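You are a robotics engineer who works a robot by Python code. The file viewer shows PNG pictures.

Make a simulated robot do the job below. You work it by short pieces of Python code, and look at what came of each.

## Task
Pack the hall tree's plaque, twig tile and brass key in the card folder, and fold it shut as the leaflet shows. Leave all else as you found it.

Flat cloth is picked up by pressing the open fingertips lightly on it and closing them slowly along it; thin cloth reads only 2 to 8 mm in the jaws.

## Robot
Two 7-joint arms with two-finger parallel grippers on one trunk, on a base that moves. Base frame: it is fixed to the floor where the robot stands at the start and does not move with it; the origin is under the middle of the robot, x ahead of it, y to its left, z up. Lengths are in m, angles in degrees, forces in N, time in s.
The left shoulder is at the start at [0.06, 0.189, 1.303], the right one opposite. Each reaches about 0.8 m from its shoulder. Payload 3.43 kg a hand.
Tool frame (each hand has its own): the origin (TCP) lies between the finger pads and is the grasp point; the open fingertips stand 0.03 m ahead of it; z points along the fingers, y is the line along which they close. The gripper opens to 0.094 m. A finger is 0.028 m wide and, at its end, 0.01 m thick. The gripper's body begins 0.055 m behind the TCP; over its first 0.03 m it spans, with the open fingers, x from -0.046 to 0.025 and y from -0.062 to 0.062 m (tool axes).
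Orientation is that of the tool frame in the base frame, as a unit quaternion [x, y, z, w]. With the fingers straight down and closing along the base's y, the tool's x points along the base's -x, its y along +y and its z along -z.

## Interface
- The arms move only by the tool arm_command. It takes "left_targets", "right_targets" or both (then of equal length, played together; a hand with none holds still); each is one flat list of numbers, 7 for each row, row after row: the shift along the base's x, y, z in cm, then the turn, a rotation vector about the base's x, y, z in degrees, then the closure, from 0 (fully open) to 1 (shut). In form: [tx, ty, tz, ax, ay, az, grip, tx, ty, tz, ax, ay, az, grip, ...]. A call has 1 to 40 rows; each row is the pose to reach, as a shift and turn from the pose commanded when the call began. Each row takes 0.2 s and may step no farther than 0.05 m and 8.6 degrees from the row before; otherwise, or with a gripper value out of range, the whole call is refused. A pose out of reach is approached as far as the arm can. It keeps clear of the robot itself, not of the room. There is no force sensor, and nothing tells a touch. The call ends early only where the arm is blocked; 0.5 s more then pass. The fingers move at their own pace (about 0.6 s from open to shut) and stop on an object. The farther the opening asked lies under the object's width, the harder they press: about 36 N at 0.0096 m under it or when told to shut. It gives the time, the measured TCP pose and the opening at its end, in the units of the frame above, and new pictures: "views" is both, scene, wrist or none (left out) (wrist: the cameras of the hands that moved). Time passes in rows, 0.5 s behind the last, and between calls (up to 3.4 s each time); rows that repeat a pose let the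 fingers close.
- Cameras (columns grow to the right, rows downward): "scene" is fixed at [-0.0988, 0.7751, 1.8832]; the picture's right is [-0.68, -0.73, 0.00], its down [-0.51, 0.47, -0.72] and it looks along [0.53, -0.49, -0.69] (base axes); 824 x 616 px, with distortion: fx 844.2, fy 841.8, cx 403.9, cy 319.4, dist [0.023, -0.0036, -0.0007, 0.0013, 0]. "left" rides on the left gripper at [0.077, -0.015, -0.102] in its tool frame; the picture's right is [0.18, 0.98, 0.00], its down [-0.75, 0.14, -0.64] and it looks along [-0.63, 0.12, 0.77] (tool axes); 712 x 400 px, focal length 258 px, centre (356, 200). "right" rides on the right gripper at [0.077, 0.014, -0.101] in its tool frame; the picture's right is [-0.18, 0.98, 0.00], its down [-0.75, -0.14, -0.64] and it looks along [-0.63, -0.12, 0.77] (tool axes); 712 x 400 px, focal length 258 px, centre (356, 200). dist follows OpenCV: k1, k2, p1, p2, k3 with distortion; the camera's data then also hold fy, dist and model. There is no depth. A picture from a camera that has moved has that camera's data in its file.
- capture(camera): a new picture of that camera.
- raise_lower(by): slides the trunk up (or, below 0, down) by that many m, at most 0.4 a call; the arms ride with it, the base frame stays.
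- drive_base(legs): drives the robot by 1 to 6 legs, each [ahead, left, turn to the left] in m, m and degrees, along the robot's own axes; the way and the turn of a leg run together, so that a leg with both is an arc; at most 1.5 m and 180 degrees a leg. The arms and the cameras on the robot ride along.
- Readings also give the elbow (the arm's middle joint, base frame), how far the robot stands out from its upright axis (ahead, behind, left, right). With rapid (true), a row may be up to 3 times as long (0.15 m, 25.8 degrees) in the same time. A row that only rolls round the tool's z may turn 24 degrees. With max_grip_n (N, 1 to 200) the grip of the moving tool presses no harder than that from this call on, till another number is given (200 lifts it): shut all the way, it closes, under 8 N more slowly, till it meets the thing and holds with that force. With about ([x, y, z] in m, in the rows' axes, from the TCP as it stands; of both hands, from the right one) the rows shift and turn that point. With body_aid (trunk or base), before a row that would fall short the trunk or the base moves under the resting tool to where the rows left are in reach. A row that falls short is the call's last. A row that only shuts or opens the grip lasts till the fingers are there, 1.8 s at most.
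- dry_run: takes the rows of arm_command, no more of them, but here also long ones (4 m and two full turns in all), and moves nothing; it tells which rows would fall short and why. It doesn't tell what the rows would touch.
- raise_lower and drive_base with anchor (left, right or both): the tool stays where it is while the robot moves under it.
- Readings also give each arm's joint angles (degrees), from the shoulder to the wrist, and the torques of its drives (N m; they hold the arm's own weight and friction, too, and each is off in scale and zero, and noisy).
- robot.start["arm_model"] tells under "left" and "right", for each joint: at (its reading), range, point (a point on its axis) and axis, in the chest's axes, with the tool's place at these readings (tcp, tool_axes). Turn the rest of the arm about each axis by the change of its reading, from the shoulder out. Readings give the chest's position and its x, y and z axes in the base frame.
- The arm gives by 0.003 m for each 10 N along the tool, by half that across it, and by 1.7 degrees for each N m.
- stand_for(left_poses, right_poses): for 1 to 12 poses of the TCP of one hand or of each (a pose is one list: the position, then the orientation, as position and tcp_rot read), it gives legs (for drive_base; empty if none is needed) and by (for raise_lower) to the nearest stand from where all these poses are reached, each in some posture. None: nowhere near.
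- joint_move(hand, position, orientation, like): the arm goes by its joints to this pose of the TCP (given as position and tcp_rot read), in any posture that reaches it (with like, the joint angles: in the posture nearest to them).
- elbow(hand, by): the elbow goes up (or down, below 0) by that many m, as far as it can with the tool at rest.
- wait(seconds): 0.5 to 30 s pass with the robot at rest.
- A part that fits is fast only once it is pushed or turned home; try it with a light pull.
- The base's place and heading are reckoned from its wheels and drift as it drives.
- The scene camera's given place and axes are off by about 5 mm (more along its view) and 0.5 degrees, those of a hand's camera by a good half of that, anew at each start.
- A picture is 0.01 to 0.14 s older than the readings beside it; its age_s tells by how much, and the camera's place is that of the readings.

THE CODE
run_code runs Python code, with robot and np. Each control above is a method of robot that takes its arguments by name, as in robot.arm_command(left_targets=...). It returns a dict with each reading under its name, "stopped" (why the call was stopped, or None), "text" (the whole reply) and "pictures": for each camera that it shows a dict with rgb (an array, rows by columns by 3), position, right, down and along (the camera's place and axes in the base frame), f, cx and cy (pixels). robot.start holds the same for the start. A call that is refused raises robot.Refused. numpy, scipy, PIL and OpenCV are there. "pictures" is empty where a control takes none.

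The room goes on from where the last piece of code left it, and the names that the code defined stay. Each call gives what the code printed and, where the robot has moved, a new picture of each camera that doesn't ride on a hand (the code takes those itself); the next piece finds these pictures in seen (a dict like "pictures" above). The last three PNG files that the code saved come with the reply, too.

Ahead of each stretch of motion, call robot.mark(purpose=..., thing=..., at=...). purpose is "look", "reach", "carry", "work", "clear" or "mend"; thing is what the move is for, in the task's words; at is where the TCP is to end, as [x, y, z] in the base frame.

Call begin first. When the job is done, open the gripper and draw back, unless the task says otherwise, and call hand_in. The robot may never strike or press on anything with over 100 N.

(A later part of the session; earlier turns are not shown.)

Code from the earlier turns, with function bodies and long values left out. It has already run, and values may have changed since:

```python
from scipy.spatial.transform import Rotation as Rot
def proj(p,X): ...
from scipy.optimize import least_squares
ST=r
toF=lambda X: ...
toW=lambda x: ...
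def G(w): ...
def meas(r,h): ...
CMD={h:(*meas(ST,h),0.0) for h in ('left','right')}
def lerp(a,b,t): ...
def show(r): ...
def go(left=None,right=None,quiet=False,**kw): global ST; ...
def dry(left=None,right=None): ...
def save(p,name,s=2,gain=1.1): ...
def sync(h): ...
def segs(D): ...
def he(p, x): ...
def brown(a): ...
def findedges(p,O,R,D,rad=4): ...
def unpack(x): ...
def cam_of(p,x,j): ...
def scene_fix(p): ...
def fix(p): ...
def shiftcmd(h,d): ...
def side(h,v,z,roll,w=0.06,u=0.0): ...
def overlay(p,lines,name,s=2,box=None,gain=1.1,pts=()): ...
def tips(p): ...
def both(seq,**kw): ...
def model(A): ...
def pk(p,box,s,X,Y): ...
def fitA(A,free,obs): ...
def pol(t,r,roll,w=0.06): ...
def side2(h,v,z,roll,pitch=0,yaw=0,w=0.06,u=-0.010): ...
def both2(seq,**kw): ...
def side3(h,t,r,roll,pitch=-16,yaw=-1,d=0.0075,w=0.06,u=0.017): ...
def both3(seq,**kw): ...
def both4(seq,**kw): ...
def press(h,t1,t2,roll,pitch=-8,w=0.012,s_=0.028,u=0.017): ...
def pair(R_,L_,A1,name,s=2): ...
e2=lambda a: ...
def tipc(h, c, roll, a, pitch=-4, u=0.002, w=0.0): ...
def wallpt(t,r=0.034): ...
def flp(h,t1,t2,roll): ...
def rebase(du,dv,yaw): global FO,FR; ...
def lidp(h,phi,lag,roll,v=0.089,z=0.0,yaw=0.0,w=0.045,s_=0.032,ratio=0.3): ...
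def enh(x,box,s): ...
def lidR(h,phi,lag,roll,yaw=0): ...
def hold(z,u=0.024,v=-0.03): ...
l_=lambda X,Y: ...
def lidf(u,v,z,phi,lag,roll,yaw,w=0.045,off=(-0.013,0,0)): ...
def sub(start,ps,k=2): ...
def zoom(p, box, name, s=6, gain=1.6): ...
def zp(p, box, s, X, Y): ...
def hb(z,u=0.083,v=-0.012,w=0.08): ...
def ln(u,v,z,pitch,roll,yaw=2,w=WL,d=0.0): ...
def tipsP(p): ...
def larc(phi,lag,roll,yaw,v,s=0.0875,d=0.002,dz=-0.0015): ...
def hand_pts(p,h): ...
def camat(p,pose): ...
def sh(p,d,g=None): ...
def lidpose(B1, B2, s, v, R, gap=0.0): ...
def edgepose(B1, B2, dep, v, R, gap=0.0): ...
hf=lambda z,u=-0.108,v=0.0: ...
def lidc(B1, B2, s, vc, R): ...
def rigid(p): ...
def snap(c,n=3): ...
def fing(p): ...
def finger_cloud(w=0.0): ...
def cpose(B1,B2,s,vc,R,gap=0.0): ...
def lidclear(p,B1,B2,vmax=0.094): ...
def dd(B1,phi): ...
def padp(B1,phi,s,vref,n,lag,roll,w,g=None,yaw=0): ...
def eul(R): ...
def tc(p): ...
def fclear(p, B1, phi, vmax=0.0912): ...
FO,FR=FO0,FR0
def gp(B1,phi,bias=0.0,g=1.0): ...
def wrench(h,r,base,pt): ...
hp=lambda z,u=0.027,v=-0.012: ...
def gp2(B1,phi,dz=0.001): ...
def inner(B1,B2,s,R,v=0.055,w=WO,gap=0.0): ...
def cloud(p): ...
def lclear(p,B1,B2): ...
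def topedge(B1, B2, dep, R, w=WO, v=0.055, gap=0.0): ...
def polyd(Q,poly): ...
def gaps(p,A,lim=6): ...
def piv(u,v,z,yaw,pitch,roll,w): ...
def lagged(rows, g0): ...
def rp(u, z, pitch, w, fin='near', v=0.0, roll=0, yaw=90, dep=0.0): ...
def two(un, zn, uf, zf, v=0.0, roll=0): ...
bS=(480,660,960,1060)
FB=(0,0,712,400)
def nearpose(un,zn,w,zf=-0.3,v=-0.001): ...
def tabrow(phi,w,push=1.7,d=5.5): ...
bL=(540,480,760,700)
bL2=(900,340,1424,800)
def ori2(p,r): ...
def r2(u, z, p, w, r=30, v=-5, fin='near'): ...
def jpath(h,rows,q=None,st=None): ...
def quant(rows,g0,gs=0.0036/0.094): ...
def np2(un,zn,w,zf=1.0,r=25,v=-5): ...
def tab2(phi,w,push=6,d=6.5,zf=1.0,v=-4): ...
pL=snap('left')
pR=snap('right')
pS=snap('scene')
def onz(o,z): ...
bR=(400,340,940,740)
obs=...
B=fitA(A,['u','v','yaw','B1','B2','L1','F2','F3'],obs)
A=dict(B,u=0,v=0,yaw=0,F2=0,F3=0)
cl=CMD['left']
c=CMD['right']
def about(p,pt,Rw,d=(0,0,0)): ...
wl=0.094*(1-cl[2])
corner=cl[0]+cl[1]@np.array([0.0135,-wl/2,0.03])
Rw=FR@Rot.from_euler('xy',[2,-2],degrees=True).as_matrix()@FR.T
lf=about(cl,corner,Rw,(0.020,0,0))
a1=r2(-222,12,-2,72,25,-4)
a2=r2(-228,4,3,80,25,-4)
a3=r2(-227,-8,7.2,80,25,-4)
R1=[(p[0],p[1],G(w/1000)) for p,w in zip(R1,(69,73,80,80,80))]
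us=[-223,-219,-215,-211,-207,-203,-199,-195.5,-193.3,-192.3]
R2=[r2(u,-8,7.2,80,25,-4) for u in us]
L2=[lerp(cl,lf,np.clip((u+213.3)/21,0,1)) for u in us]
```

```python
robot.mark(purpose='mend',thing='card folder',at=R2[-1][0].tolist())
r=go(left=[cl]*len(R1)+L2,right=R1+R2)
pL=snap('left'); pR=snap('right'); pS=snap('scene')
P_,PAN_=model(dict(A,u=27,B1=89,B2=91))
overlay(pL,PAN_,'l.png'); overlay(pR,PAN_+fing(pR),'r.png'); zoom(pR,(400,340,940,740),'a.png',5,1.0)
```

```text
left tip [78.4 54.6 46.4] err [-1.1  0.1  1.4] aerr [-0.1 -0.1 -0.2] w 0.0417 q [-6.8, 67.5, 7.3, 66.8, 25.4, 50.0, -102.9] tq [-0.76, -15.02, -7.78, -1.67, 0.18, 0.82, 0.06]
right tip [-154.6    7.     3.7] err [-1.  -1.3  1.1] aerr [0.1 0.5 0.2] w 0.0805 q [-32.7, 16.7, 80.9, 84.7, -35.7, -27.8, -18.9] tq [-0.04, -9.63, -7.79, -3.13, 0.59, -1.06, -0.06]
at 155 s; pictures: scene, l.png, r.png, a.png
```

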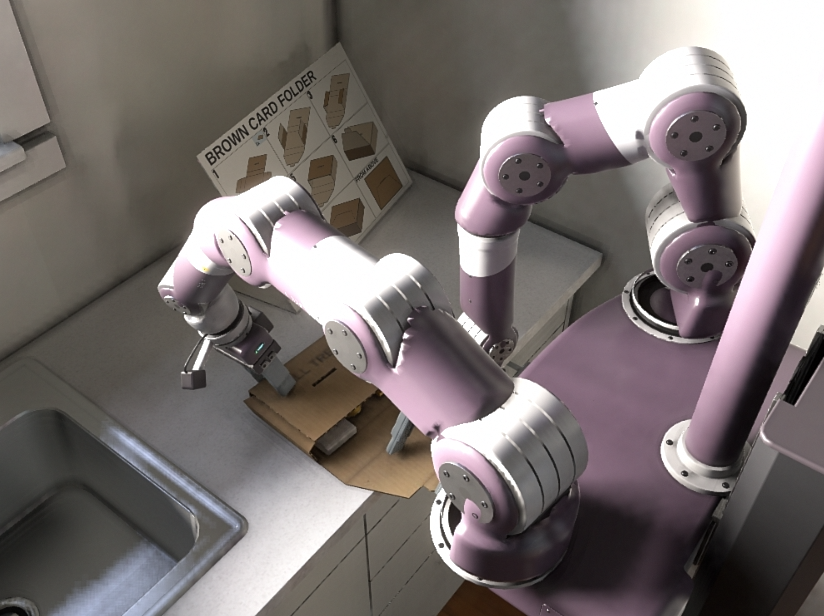

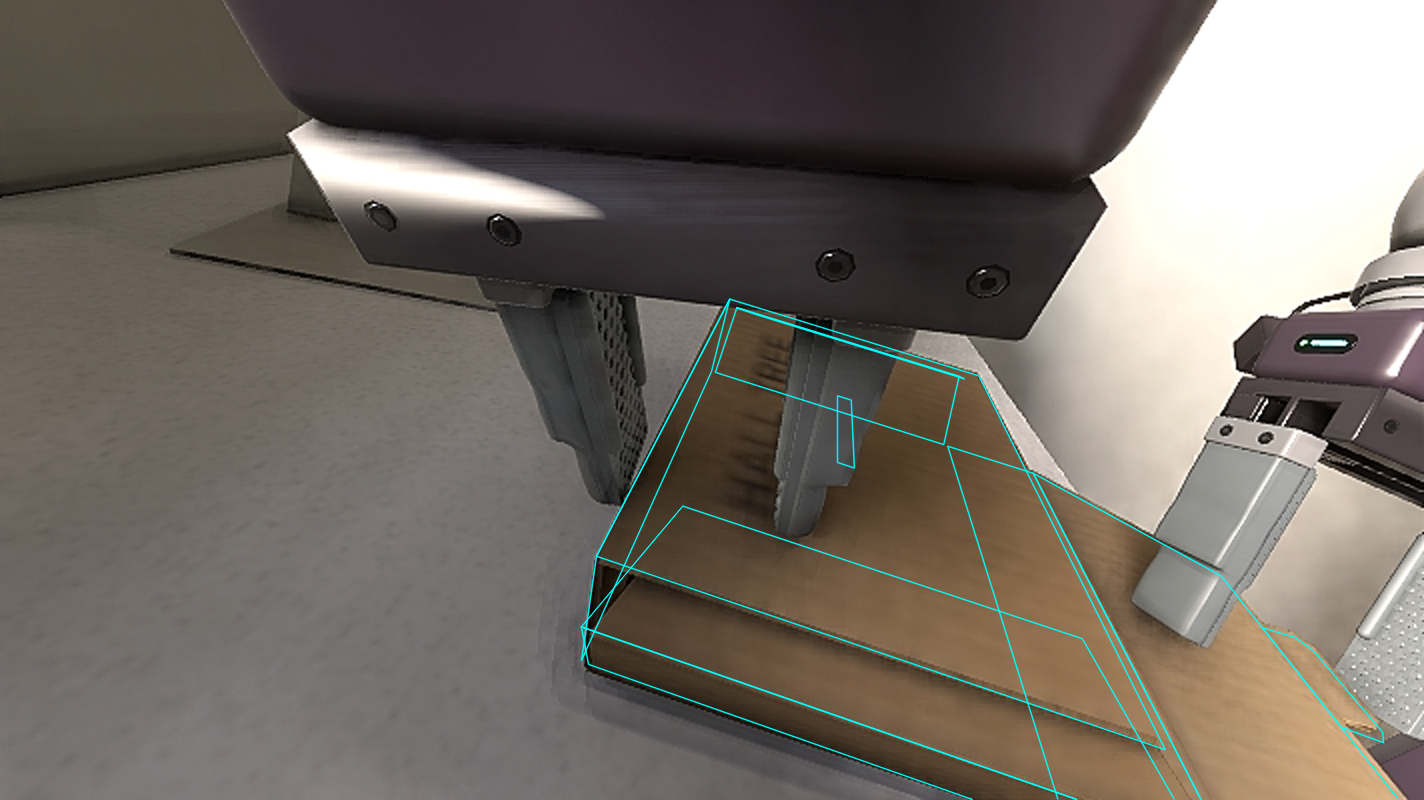

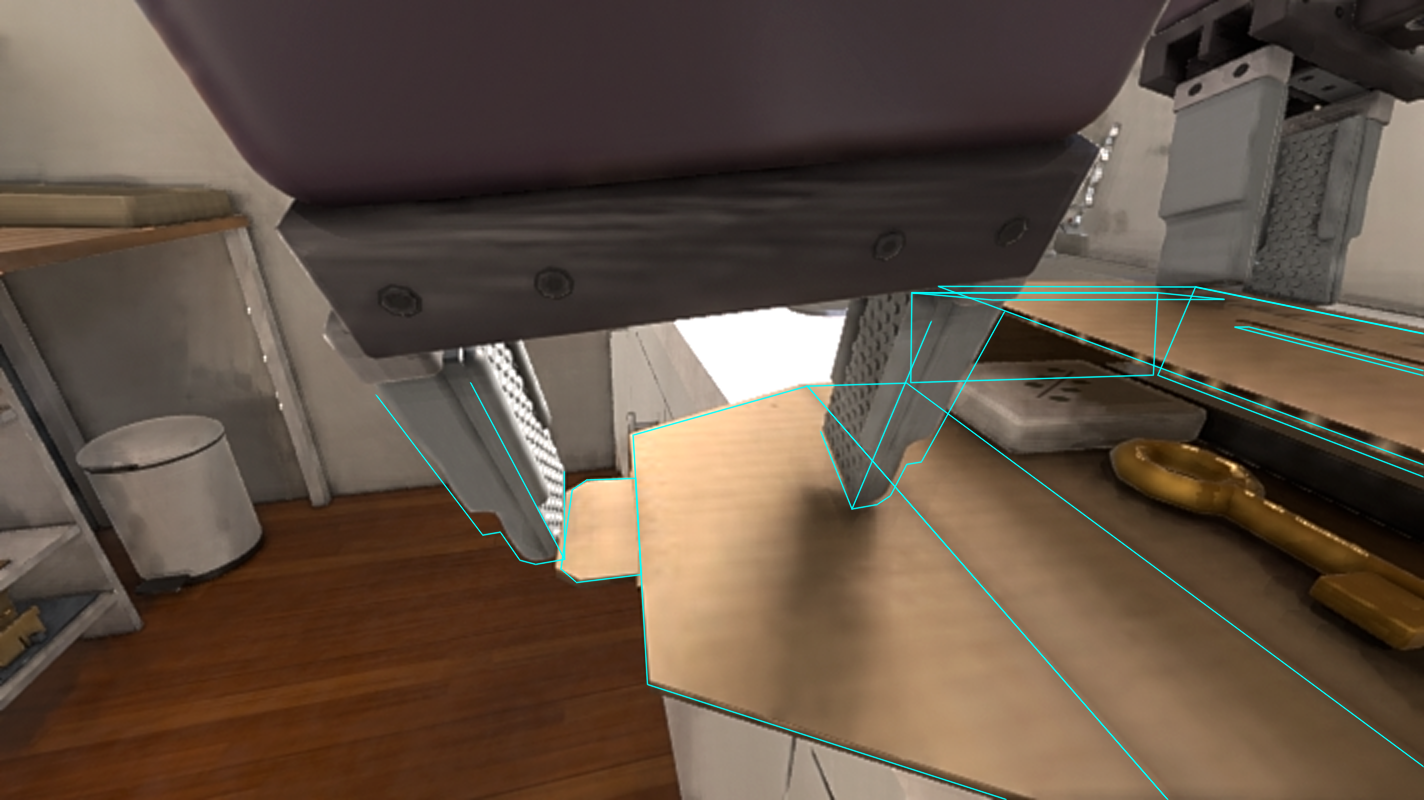

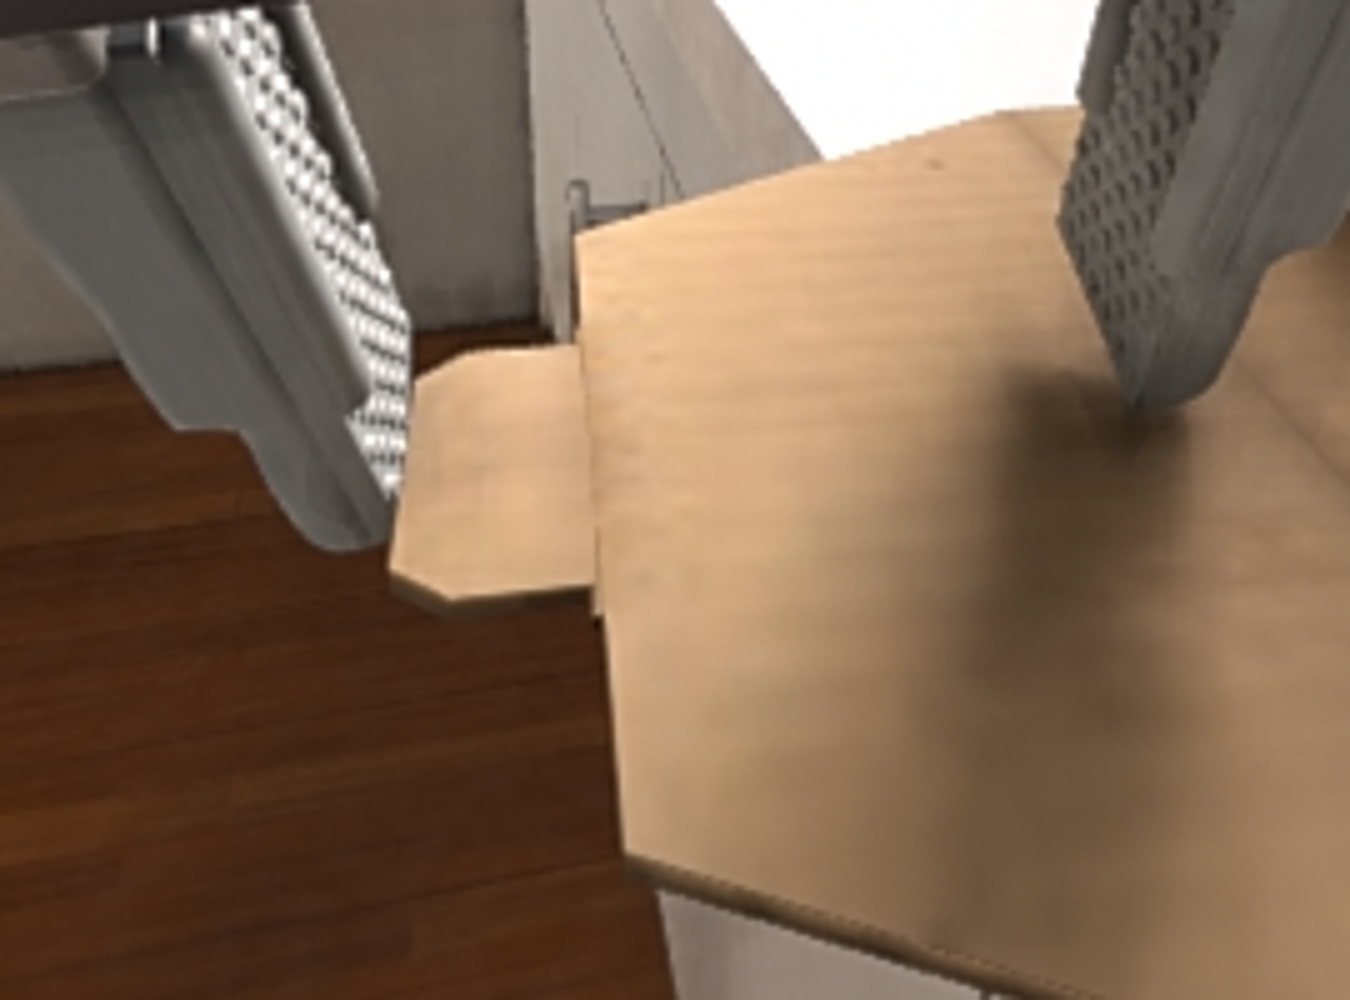

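```python
rebase(26.3,0,0); A.update(B1=88,B2=92)
def tab3(phi,w,push=3.6,press=6.5,d=7.1,v=-4.5):
    f=np.radians(phi); C=np.array([-201.1-19*np.cos(f)+push,0.2+19*np.sin(f)]); p=0
    k=press/6.5
    for i in range(6):
        un,zn=C+d*np.array([np.sin(np.radians(p)),-np.cos(np.radians(p))]); ps,p=np2(un,zn+0.7*k,w,1.2-0.7*k,v=v)
    print(phi,round(un,1),round(zn,1),round(p,1),'far u',round(un+w*np.cos(np.radians(p)),1))
    return sh(ps,(0,0,-press/1000))
c=CMD['right']; print(tipsP(c).round(1)[4:])
rows=[tab3(0,80,0.9,2.5),tab3(0,80,1.0,6.5),tab3(0,76.4,3.8),tab3(6,76.4),tab3(14,76.4),tab3(25,76.4),tab3(40,72.8),tab3(55,69.2),tab3(67,65.6)]
rows=lagged(rows,c[2])
robot.mark(purpose='work',thing='tab of the card folder',at=rows[-1][0].tolist())
r=go(right=rows)
pL=snap('left'); pR=snap('right')
P_,PAN_=model(dict(A,F3=67))
overlay(pL,PAN_,'l.png'); overlay(pR,PAN_+fing(pR),'r.png'); zoom(pR,(400,340,940,740),'a.png',5,1.0)
```

```text
[[-139.2   -4.5    1.8]
 [-131.8   -4.5    2.8]
 [-218.6   -4.5   -8.2]
 [-226.    -4.5   -9.1]]
0 -218.5 -6.9 5.4 far u -138.9
0 -218.5 -6.9 4.8 far u -138.8
0 -215.7 -6.9 5.0 far u -139.6
6 -216.0 -4.9 3.5 far u -139.7
14 -215.7 -2.3 1.6 far u -139.4
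25 -214.8 1.1 -0.9 far u -138.4
40 -212.5 5.3 -3.9 far u -139.9
55 -209.2 8.7 -6.7 far u -140.5
67 -206.0 10.7 -8.6 far u -141.1
left tip [52.1 54.1 46.5] err [-1.2 -0.4  1.5] aerr [-0.  -0.2 -0.2] w 0.0417 q [-6.8, 67.7, 7.2, 66.5, 25.4, 50.1, -102.8] tq [-1.1, -15.23, -7.64, -1.31, 0.3, 0.85, 0.06]
right tip [-173.1    7.9   10.6] err [-0.7  0.1  5. ] aerr [ 0.1 -0.6 -0. ] w 0.0649 q [-24.6, 34.4, 52.9, 94.7, -73.4, -26.8, 13.9] tq [-0.69, -7.95, -5.18, -2.71, 0.53, 0.29, -0.05]
at 157 s; pictures: scene, l.png, r.png, a.png
```

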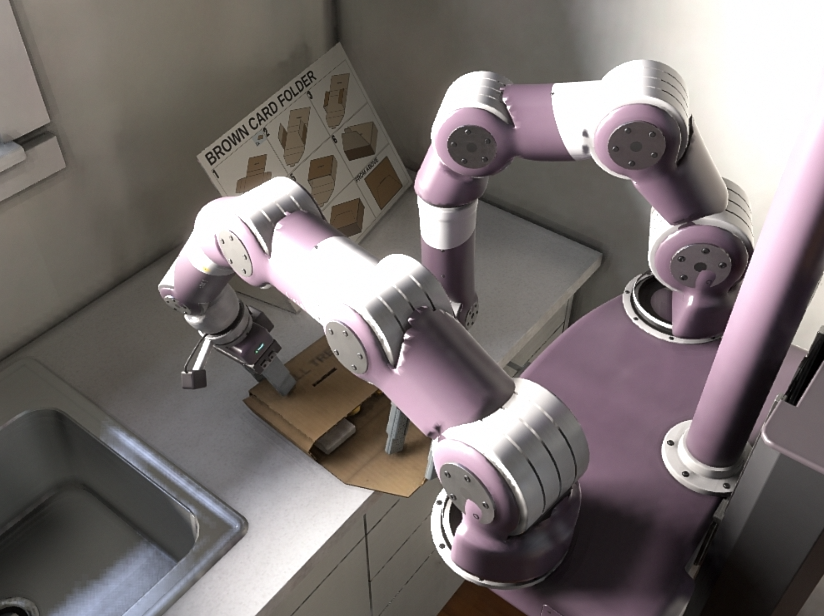

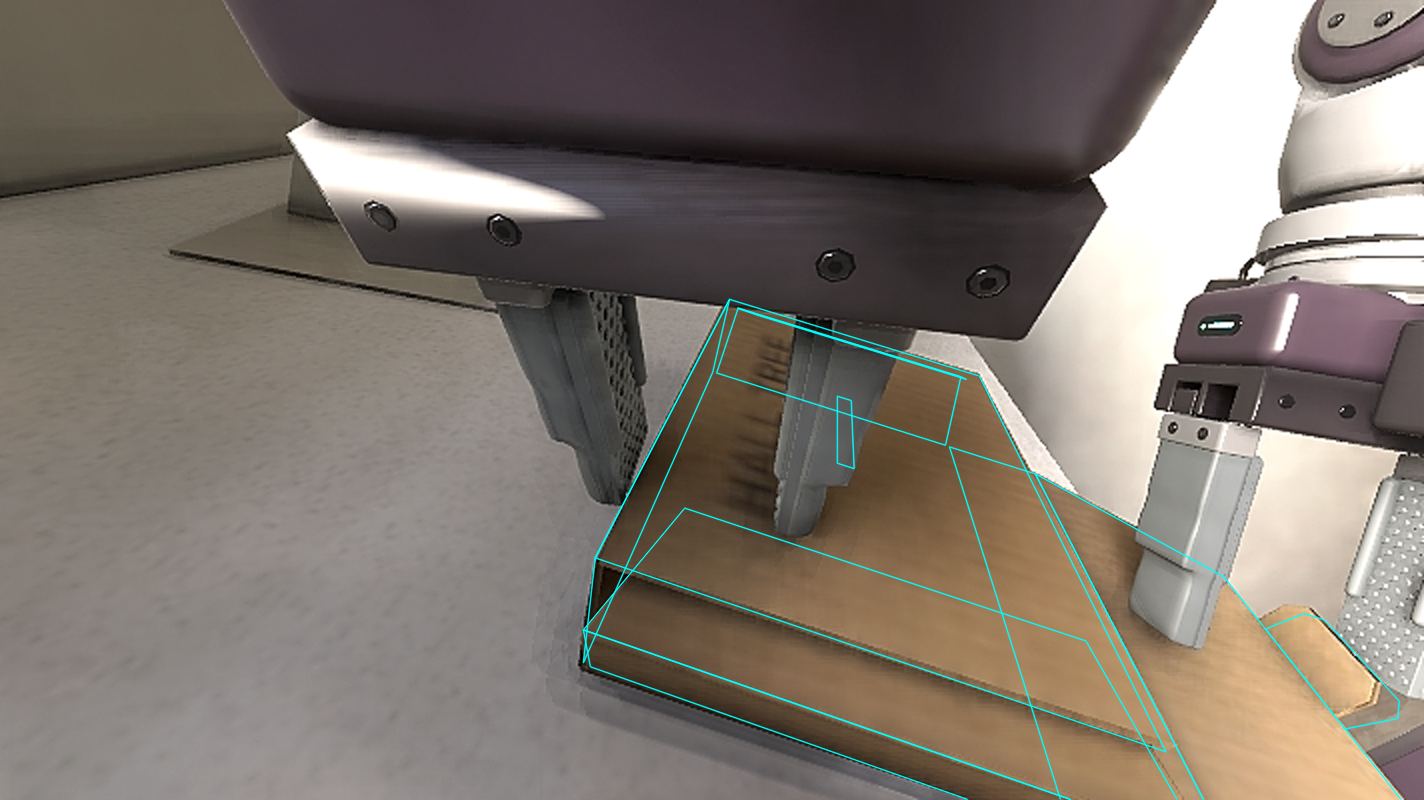

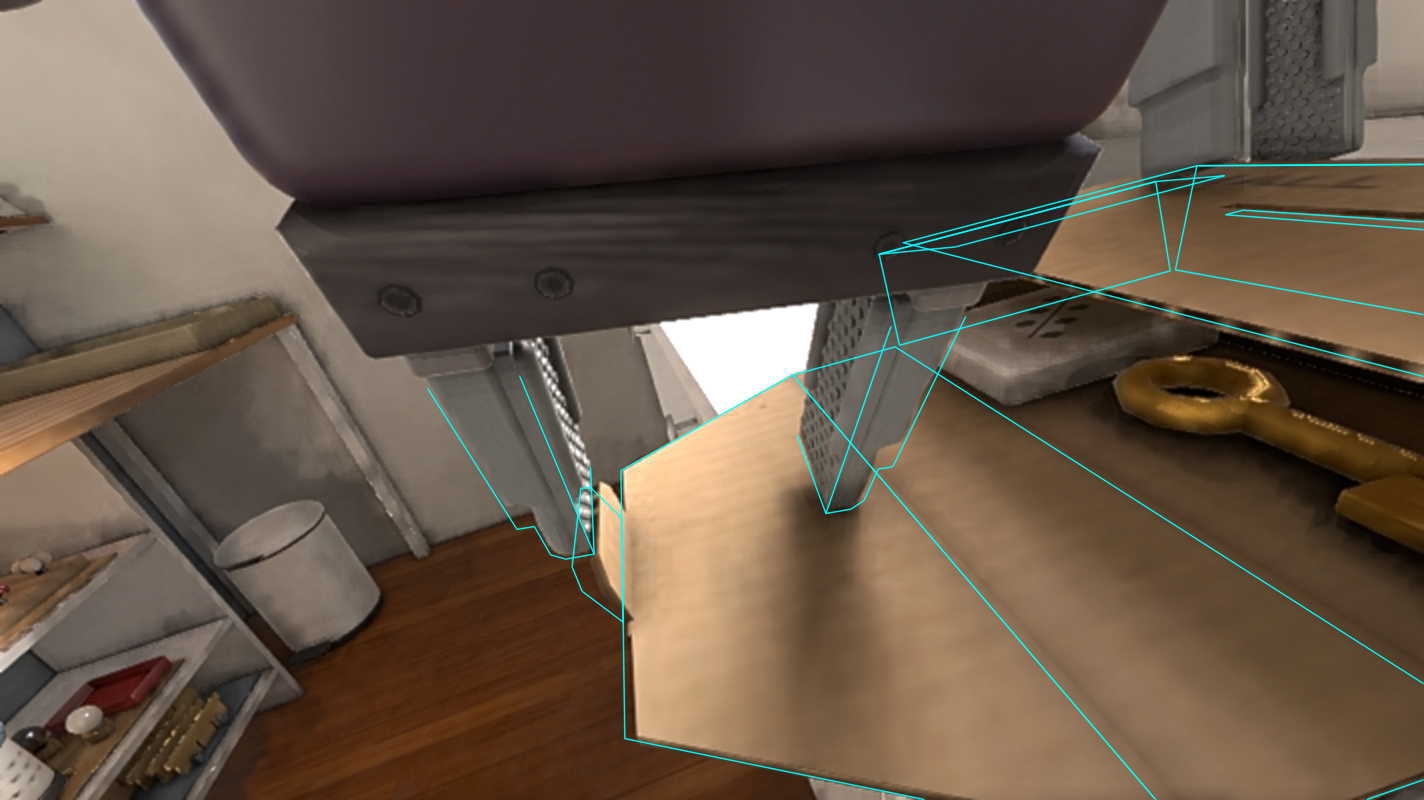

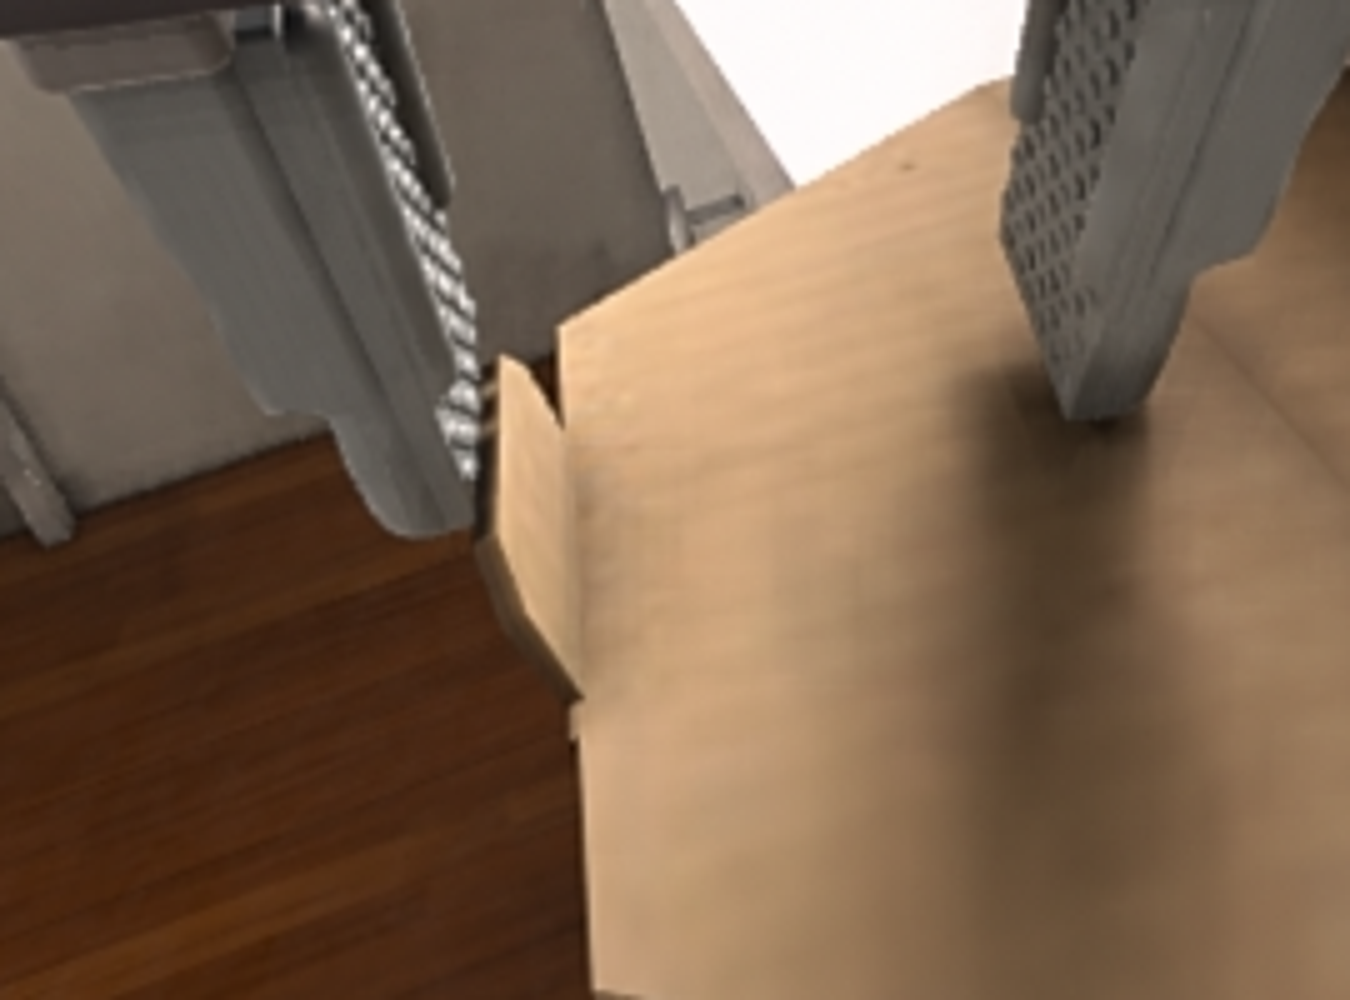

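```python
zoom(pL,(1200,560,1424,760),'b.png',8,1.3)
obs=[('F2l',zp(pR,bR,5,559,326)),('F2r',zp(pR,bR,5,594,993)),('T2r',zp(pR,bR,5,484,542)),('T1r',zp(pR,bR,5,520,630)),('T0r',zp(pR,bR,5,575,700)),('T2l',zp(pR,bR,5,492,358)),('F1l',zp(pR,bR,5,985,87)),
('B0l',pk(pL,FB,2,581,667)),('B1l',pk(pL,FB,2,598,561)),('T2l',pk(pL,FB,2,1378,682)),('T2r',pk(pL,FB,2,1308,606))]
B=fitA(dict(A,F3=85),['u','v','yaw','B1','F2','F3'],obs)
m=(*meas(ST,'right'),G(ST['right_width'])); print(tipsP(m).round(1))
P_,PAN_=model(B); print({k:(P_[k]*1000).round(1) for k in['T2l','T2r','T0l','T0r']})
```

```text
{'u': 2.1, 'v': 0.3, 'yaw': 0.8, 'B1': 90.6, 'F2': 0.8, 'F3': 79.9} res [-0.1  0.1 -0.  -2.9 -1.1 -0.8  2.3  3.5 -0.8 -1.9 -0.8  1.3 -0.6 -0.3
  1.5  0.7  0.3 -1.  -1.5 -1.3  0.   0.1]
[[-1.402e+02  2.050e+01  1.200e+01]
 [-1.328e+02  2.050e+01  1.100e+01]
 [-2.045e+02  2.050e+01  2.100e+01]
 [-2.119e+02  2.050e+01  2.200e+01]
 [-1.418e+02 -4.800e+00  2.000e-01]
 [-1.344e+02 -4.800e+00 -8.000e-01]
 [-2.061e+02 -4.800e+00  9.200e+00]
 [-2.135e+02 -4.800e+00  1.020e+01]]
{'T2l': array([-202.3,   14.4,   18.9]), 'T2r': array([-201.8,  -19.5,   18.9]), 'T0l': array([-1.993e+02,  1.880e+01,  1.000e-01]), 'T0r': array([-1.987e+02, -2.380e+01,  1.000e-01])}
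at 157 s; pictures: b.png
```

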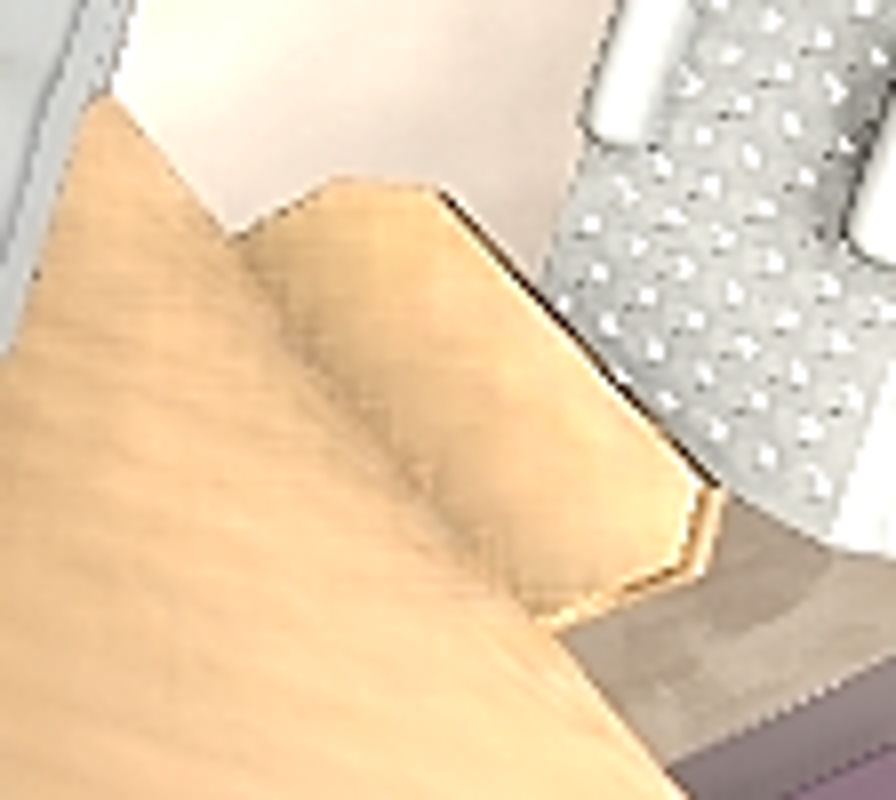

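```python
rebase(B['u'],0,0); A.update(B1=90,B2=90)
def sw(un,zn,w,press=5.0):
    ps,p=np2(un-B['u']+0.6,zn+0.35,w,-1.1,v=-4.5); print(round(p,1),round(un+w*np.cos(np.radians(p)),1),end=' | '); return sh(ps,(0,0,-press/1000))
c=CMD['right']
pts=[(-202,12.3,62),(-198,14.3,58.4),(-194.2,13.8,54.8),(-190.8,12.1,51.2),(-188,9.5,47.6),(-185.9,6.4,44),(-184.8,3.6,44),(-184.6,2.4,44)]
SW=[sw(*x) for x in pts]
rows=lagged(SW,c[2])
robot.mark(purpose='work',thing='tab of the card folder',at=rows[-1][0].tolist())
r=go(right=rows)
pL=snap('left'); pR=snap('right')
P_,PAN_=model(dict(A,F3=175))
overlay(pL,PAN_,'l.png'); overlay(pR,PAN_+fing(pR),'r.png'); zoom(pR,(400,340,940,740),'a.png',5,1.0)
```

```text
-11.4 -141.2 | -13.8 -141.3 | -14.2 -141.1 | -13.3 -141.0 | -11.5 -141.3 | -8.8 -142.4 | -5.6 -141.0 | -4.3 -140.7 | left tip [49.8 54.8 46.5] err [-1.3  0.3  1.5] aerr [-0.1 -0.1 -0.2] w 0.0417 q [-6.8, 67.8, 7.2, 66.4, 25.4, 50.3, -102.7] tq [-1.05, -15.73, -7.42, -1.55, 0.21, 0.64, 0.07]
right tip [-164.8    7.4    7.2] err [-1.2 -0.6  5.3] aerr [ 0.5 -0.3  0. ] w 0.0423 q [-24.8, 31.8, 57.8, 91.7, -66.4, -26.2, 6.5] tq [0.22, -7.43, -5.01, -2.69, 0.84, 1.19, -0.04]
at 159 s; pictures: scene, l.png, r.png, a.png
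```

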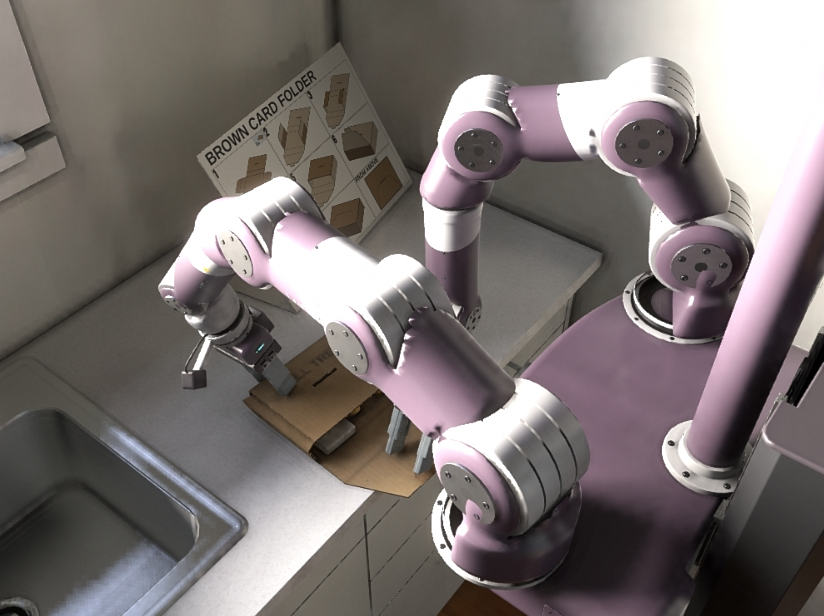

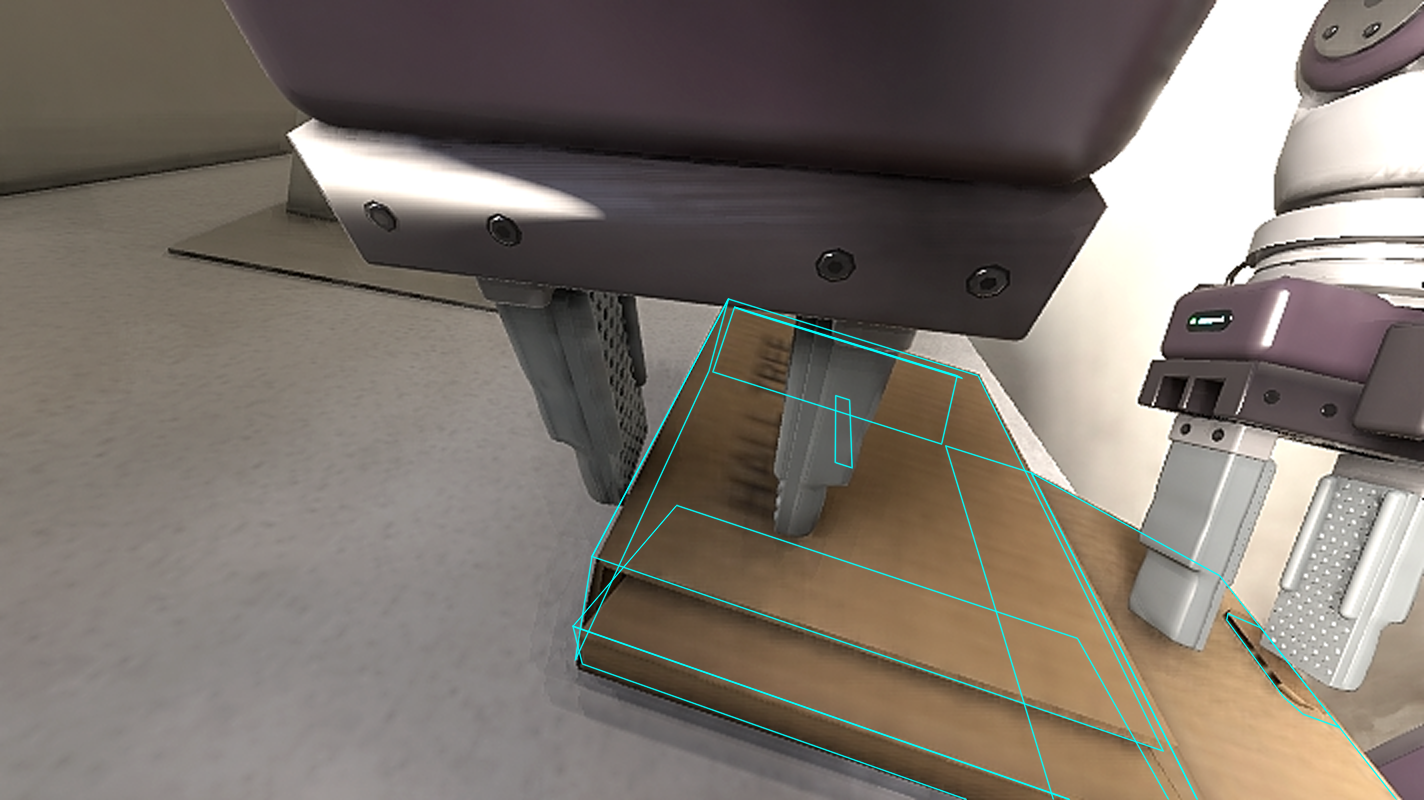

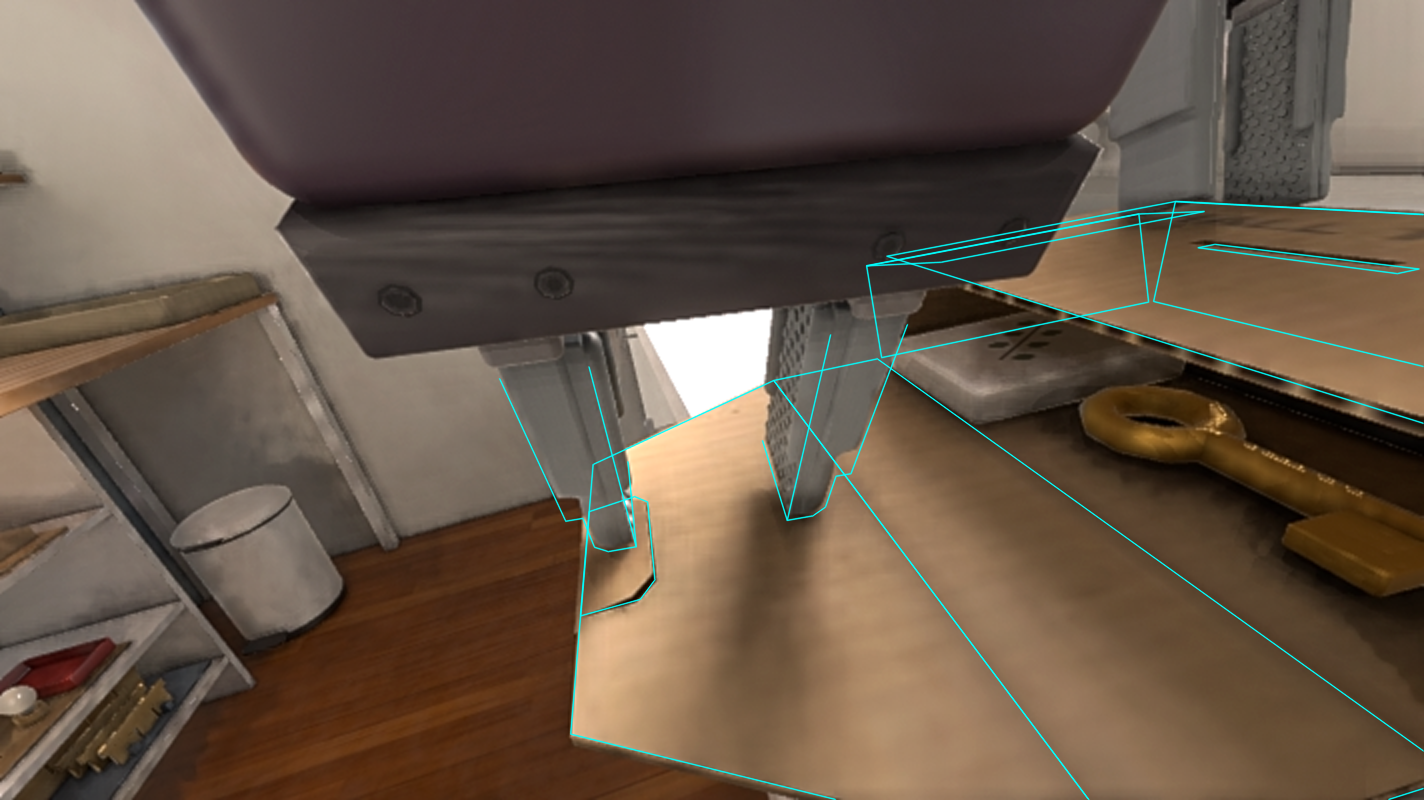

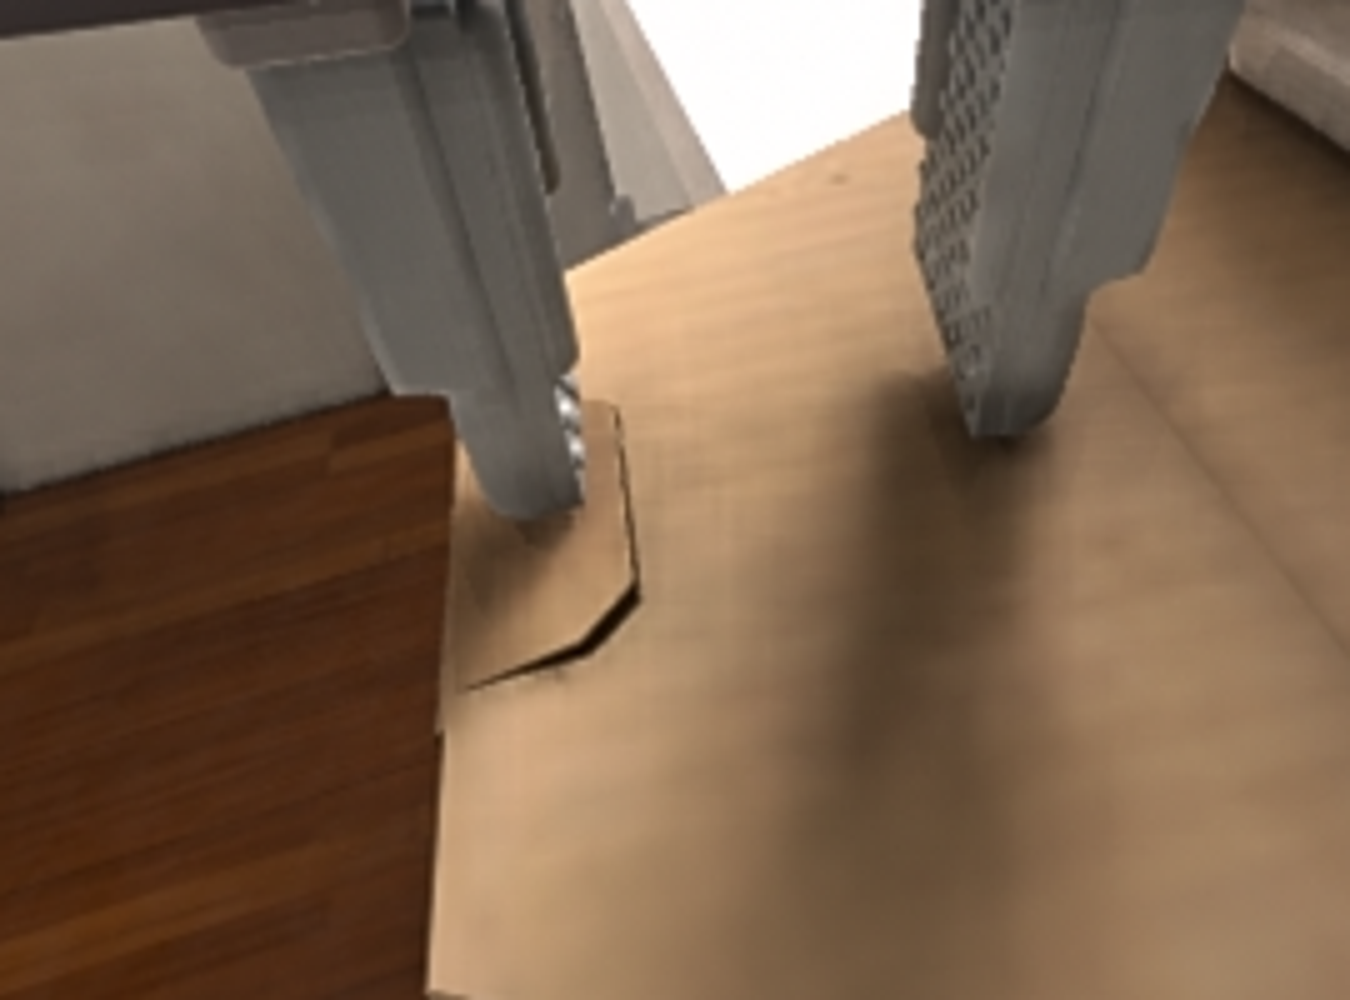

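```python
def sw(un,zn,w,press=5.0,zf=-1.1):
    ps,p=np2(un,zn,w,zf,v=-4.5); print(round(p,1),round(un+w*np.cos(np.radians(p)),1),end=' | '); return sh(ps,(0,0,-press/1000))
c=CMD['right']
rows=[sw(-187.2,6.8,44,4.5),sw(-191.3,12,50,4),sw(-199,15,58,3.5),sw(-208,13,66.5,3),sw(-215,7,73,2),sw(-217,0,73,0,0.5),sw(-217,-7,73,0,2.5),sw(-215,-12,69,0,3)]
rows=lagged(rows,c[2])
dry(right=rows)
robot.mark(purpose='reach',thing='front wall of the card folder',at=rows[-1][0].tolist())
r=go(right=rows)
pL=snap('left'); pR=snap('right')
P_,PAN_=model(dict(A,F3=80))
overlay(pL,PAN_,'l.png'); overlay(pR,PAN_+fing(pR),'r.png'); zoom(pR,(400,340,940,740),'a.png',5,1.0)
```

```text
-8.8 -143.7 | -13.2 -142.6 | -14.2 -142.8 | -11.0 -142.7 | -5.8 -142.4 | 0.4 -144.0 | 7.5 -144.6 | 12.6 -147.7 | every row is in reach
left tip [50.2 54.4 46. ] err [-0.8  0.   1. ] aerr [-0.2  0.1 -0.2] w 0.0412 q [-6.8, 67.6, 7.3, 66.7, 25.5, 50.2, -102.8] tq [-0.16, -16.56, -8.54, -2.25, 0.12, 0.28, 0.01]
right tip [-182.1    7.5    0.5] err [ 0.5 -0.3 -0.6] aerr [0.2 0.1 0. ] w 0.0688 q [-36.2, 15.1, 84.3, 85.0, -21.4, -32.0, -31.0] tq [-1.06, -7.81, -5.47, -0.84, 0.18, -0.68, -0.07]
at 161 s; pictures: scene, l.png, r.png, a.png
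```

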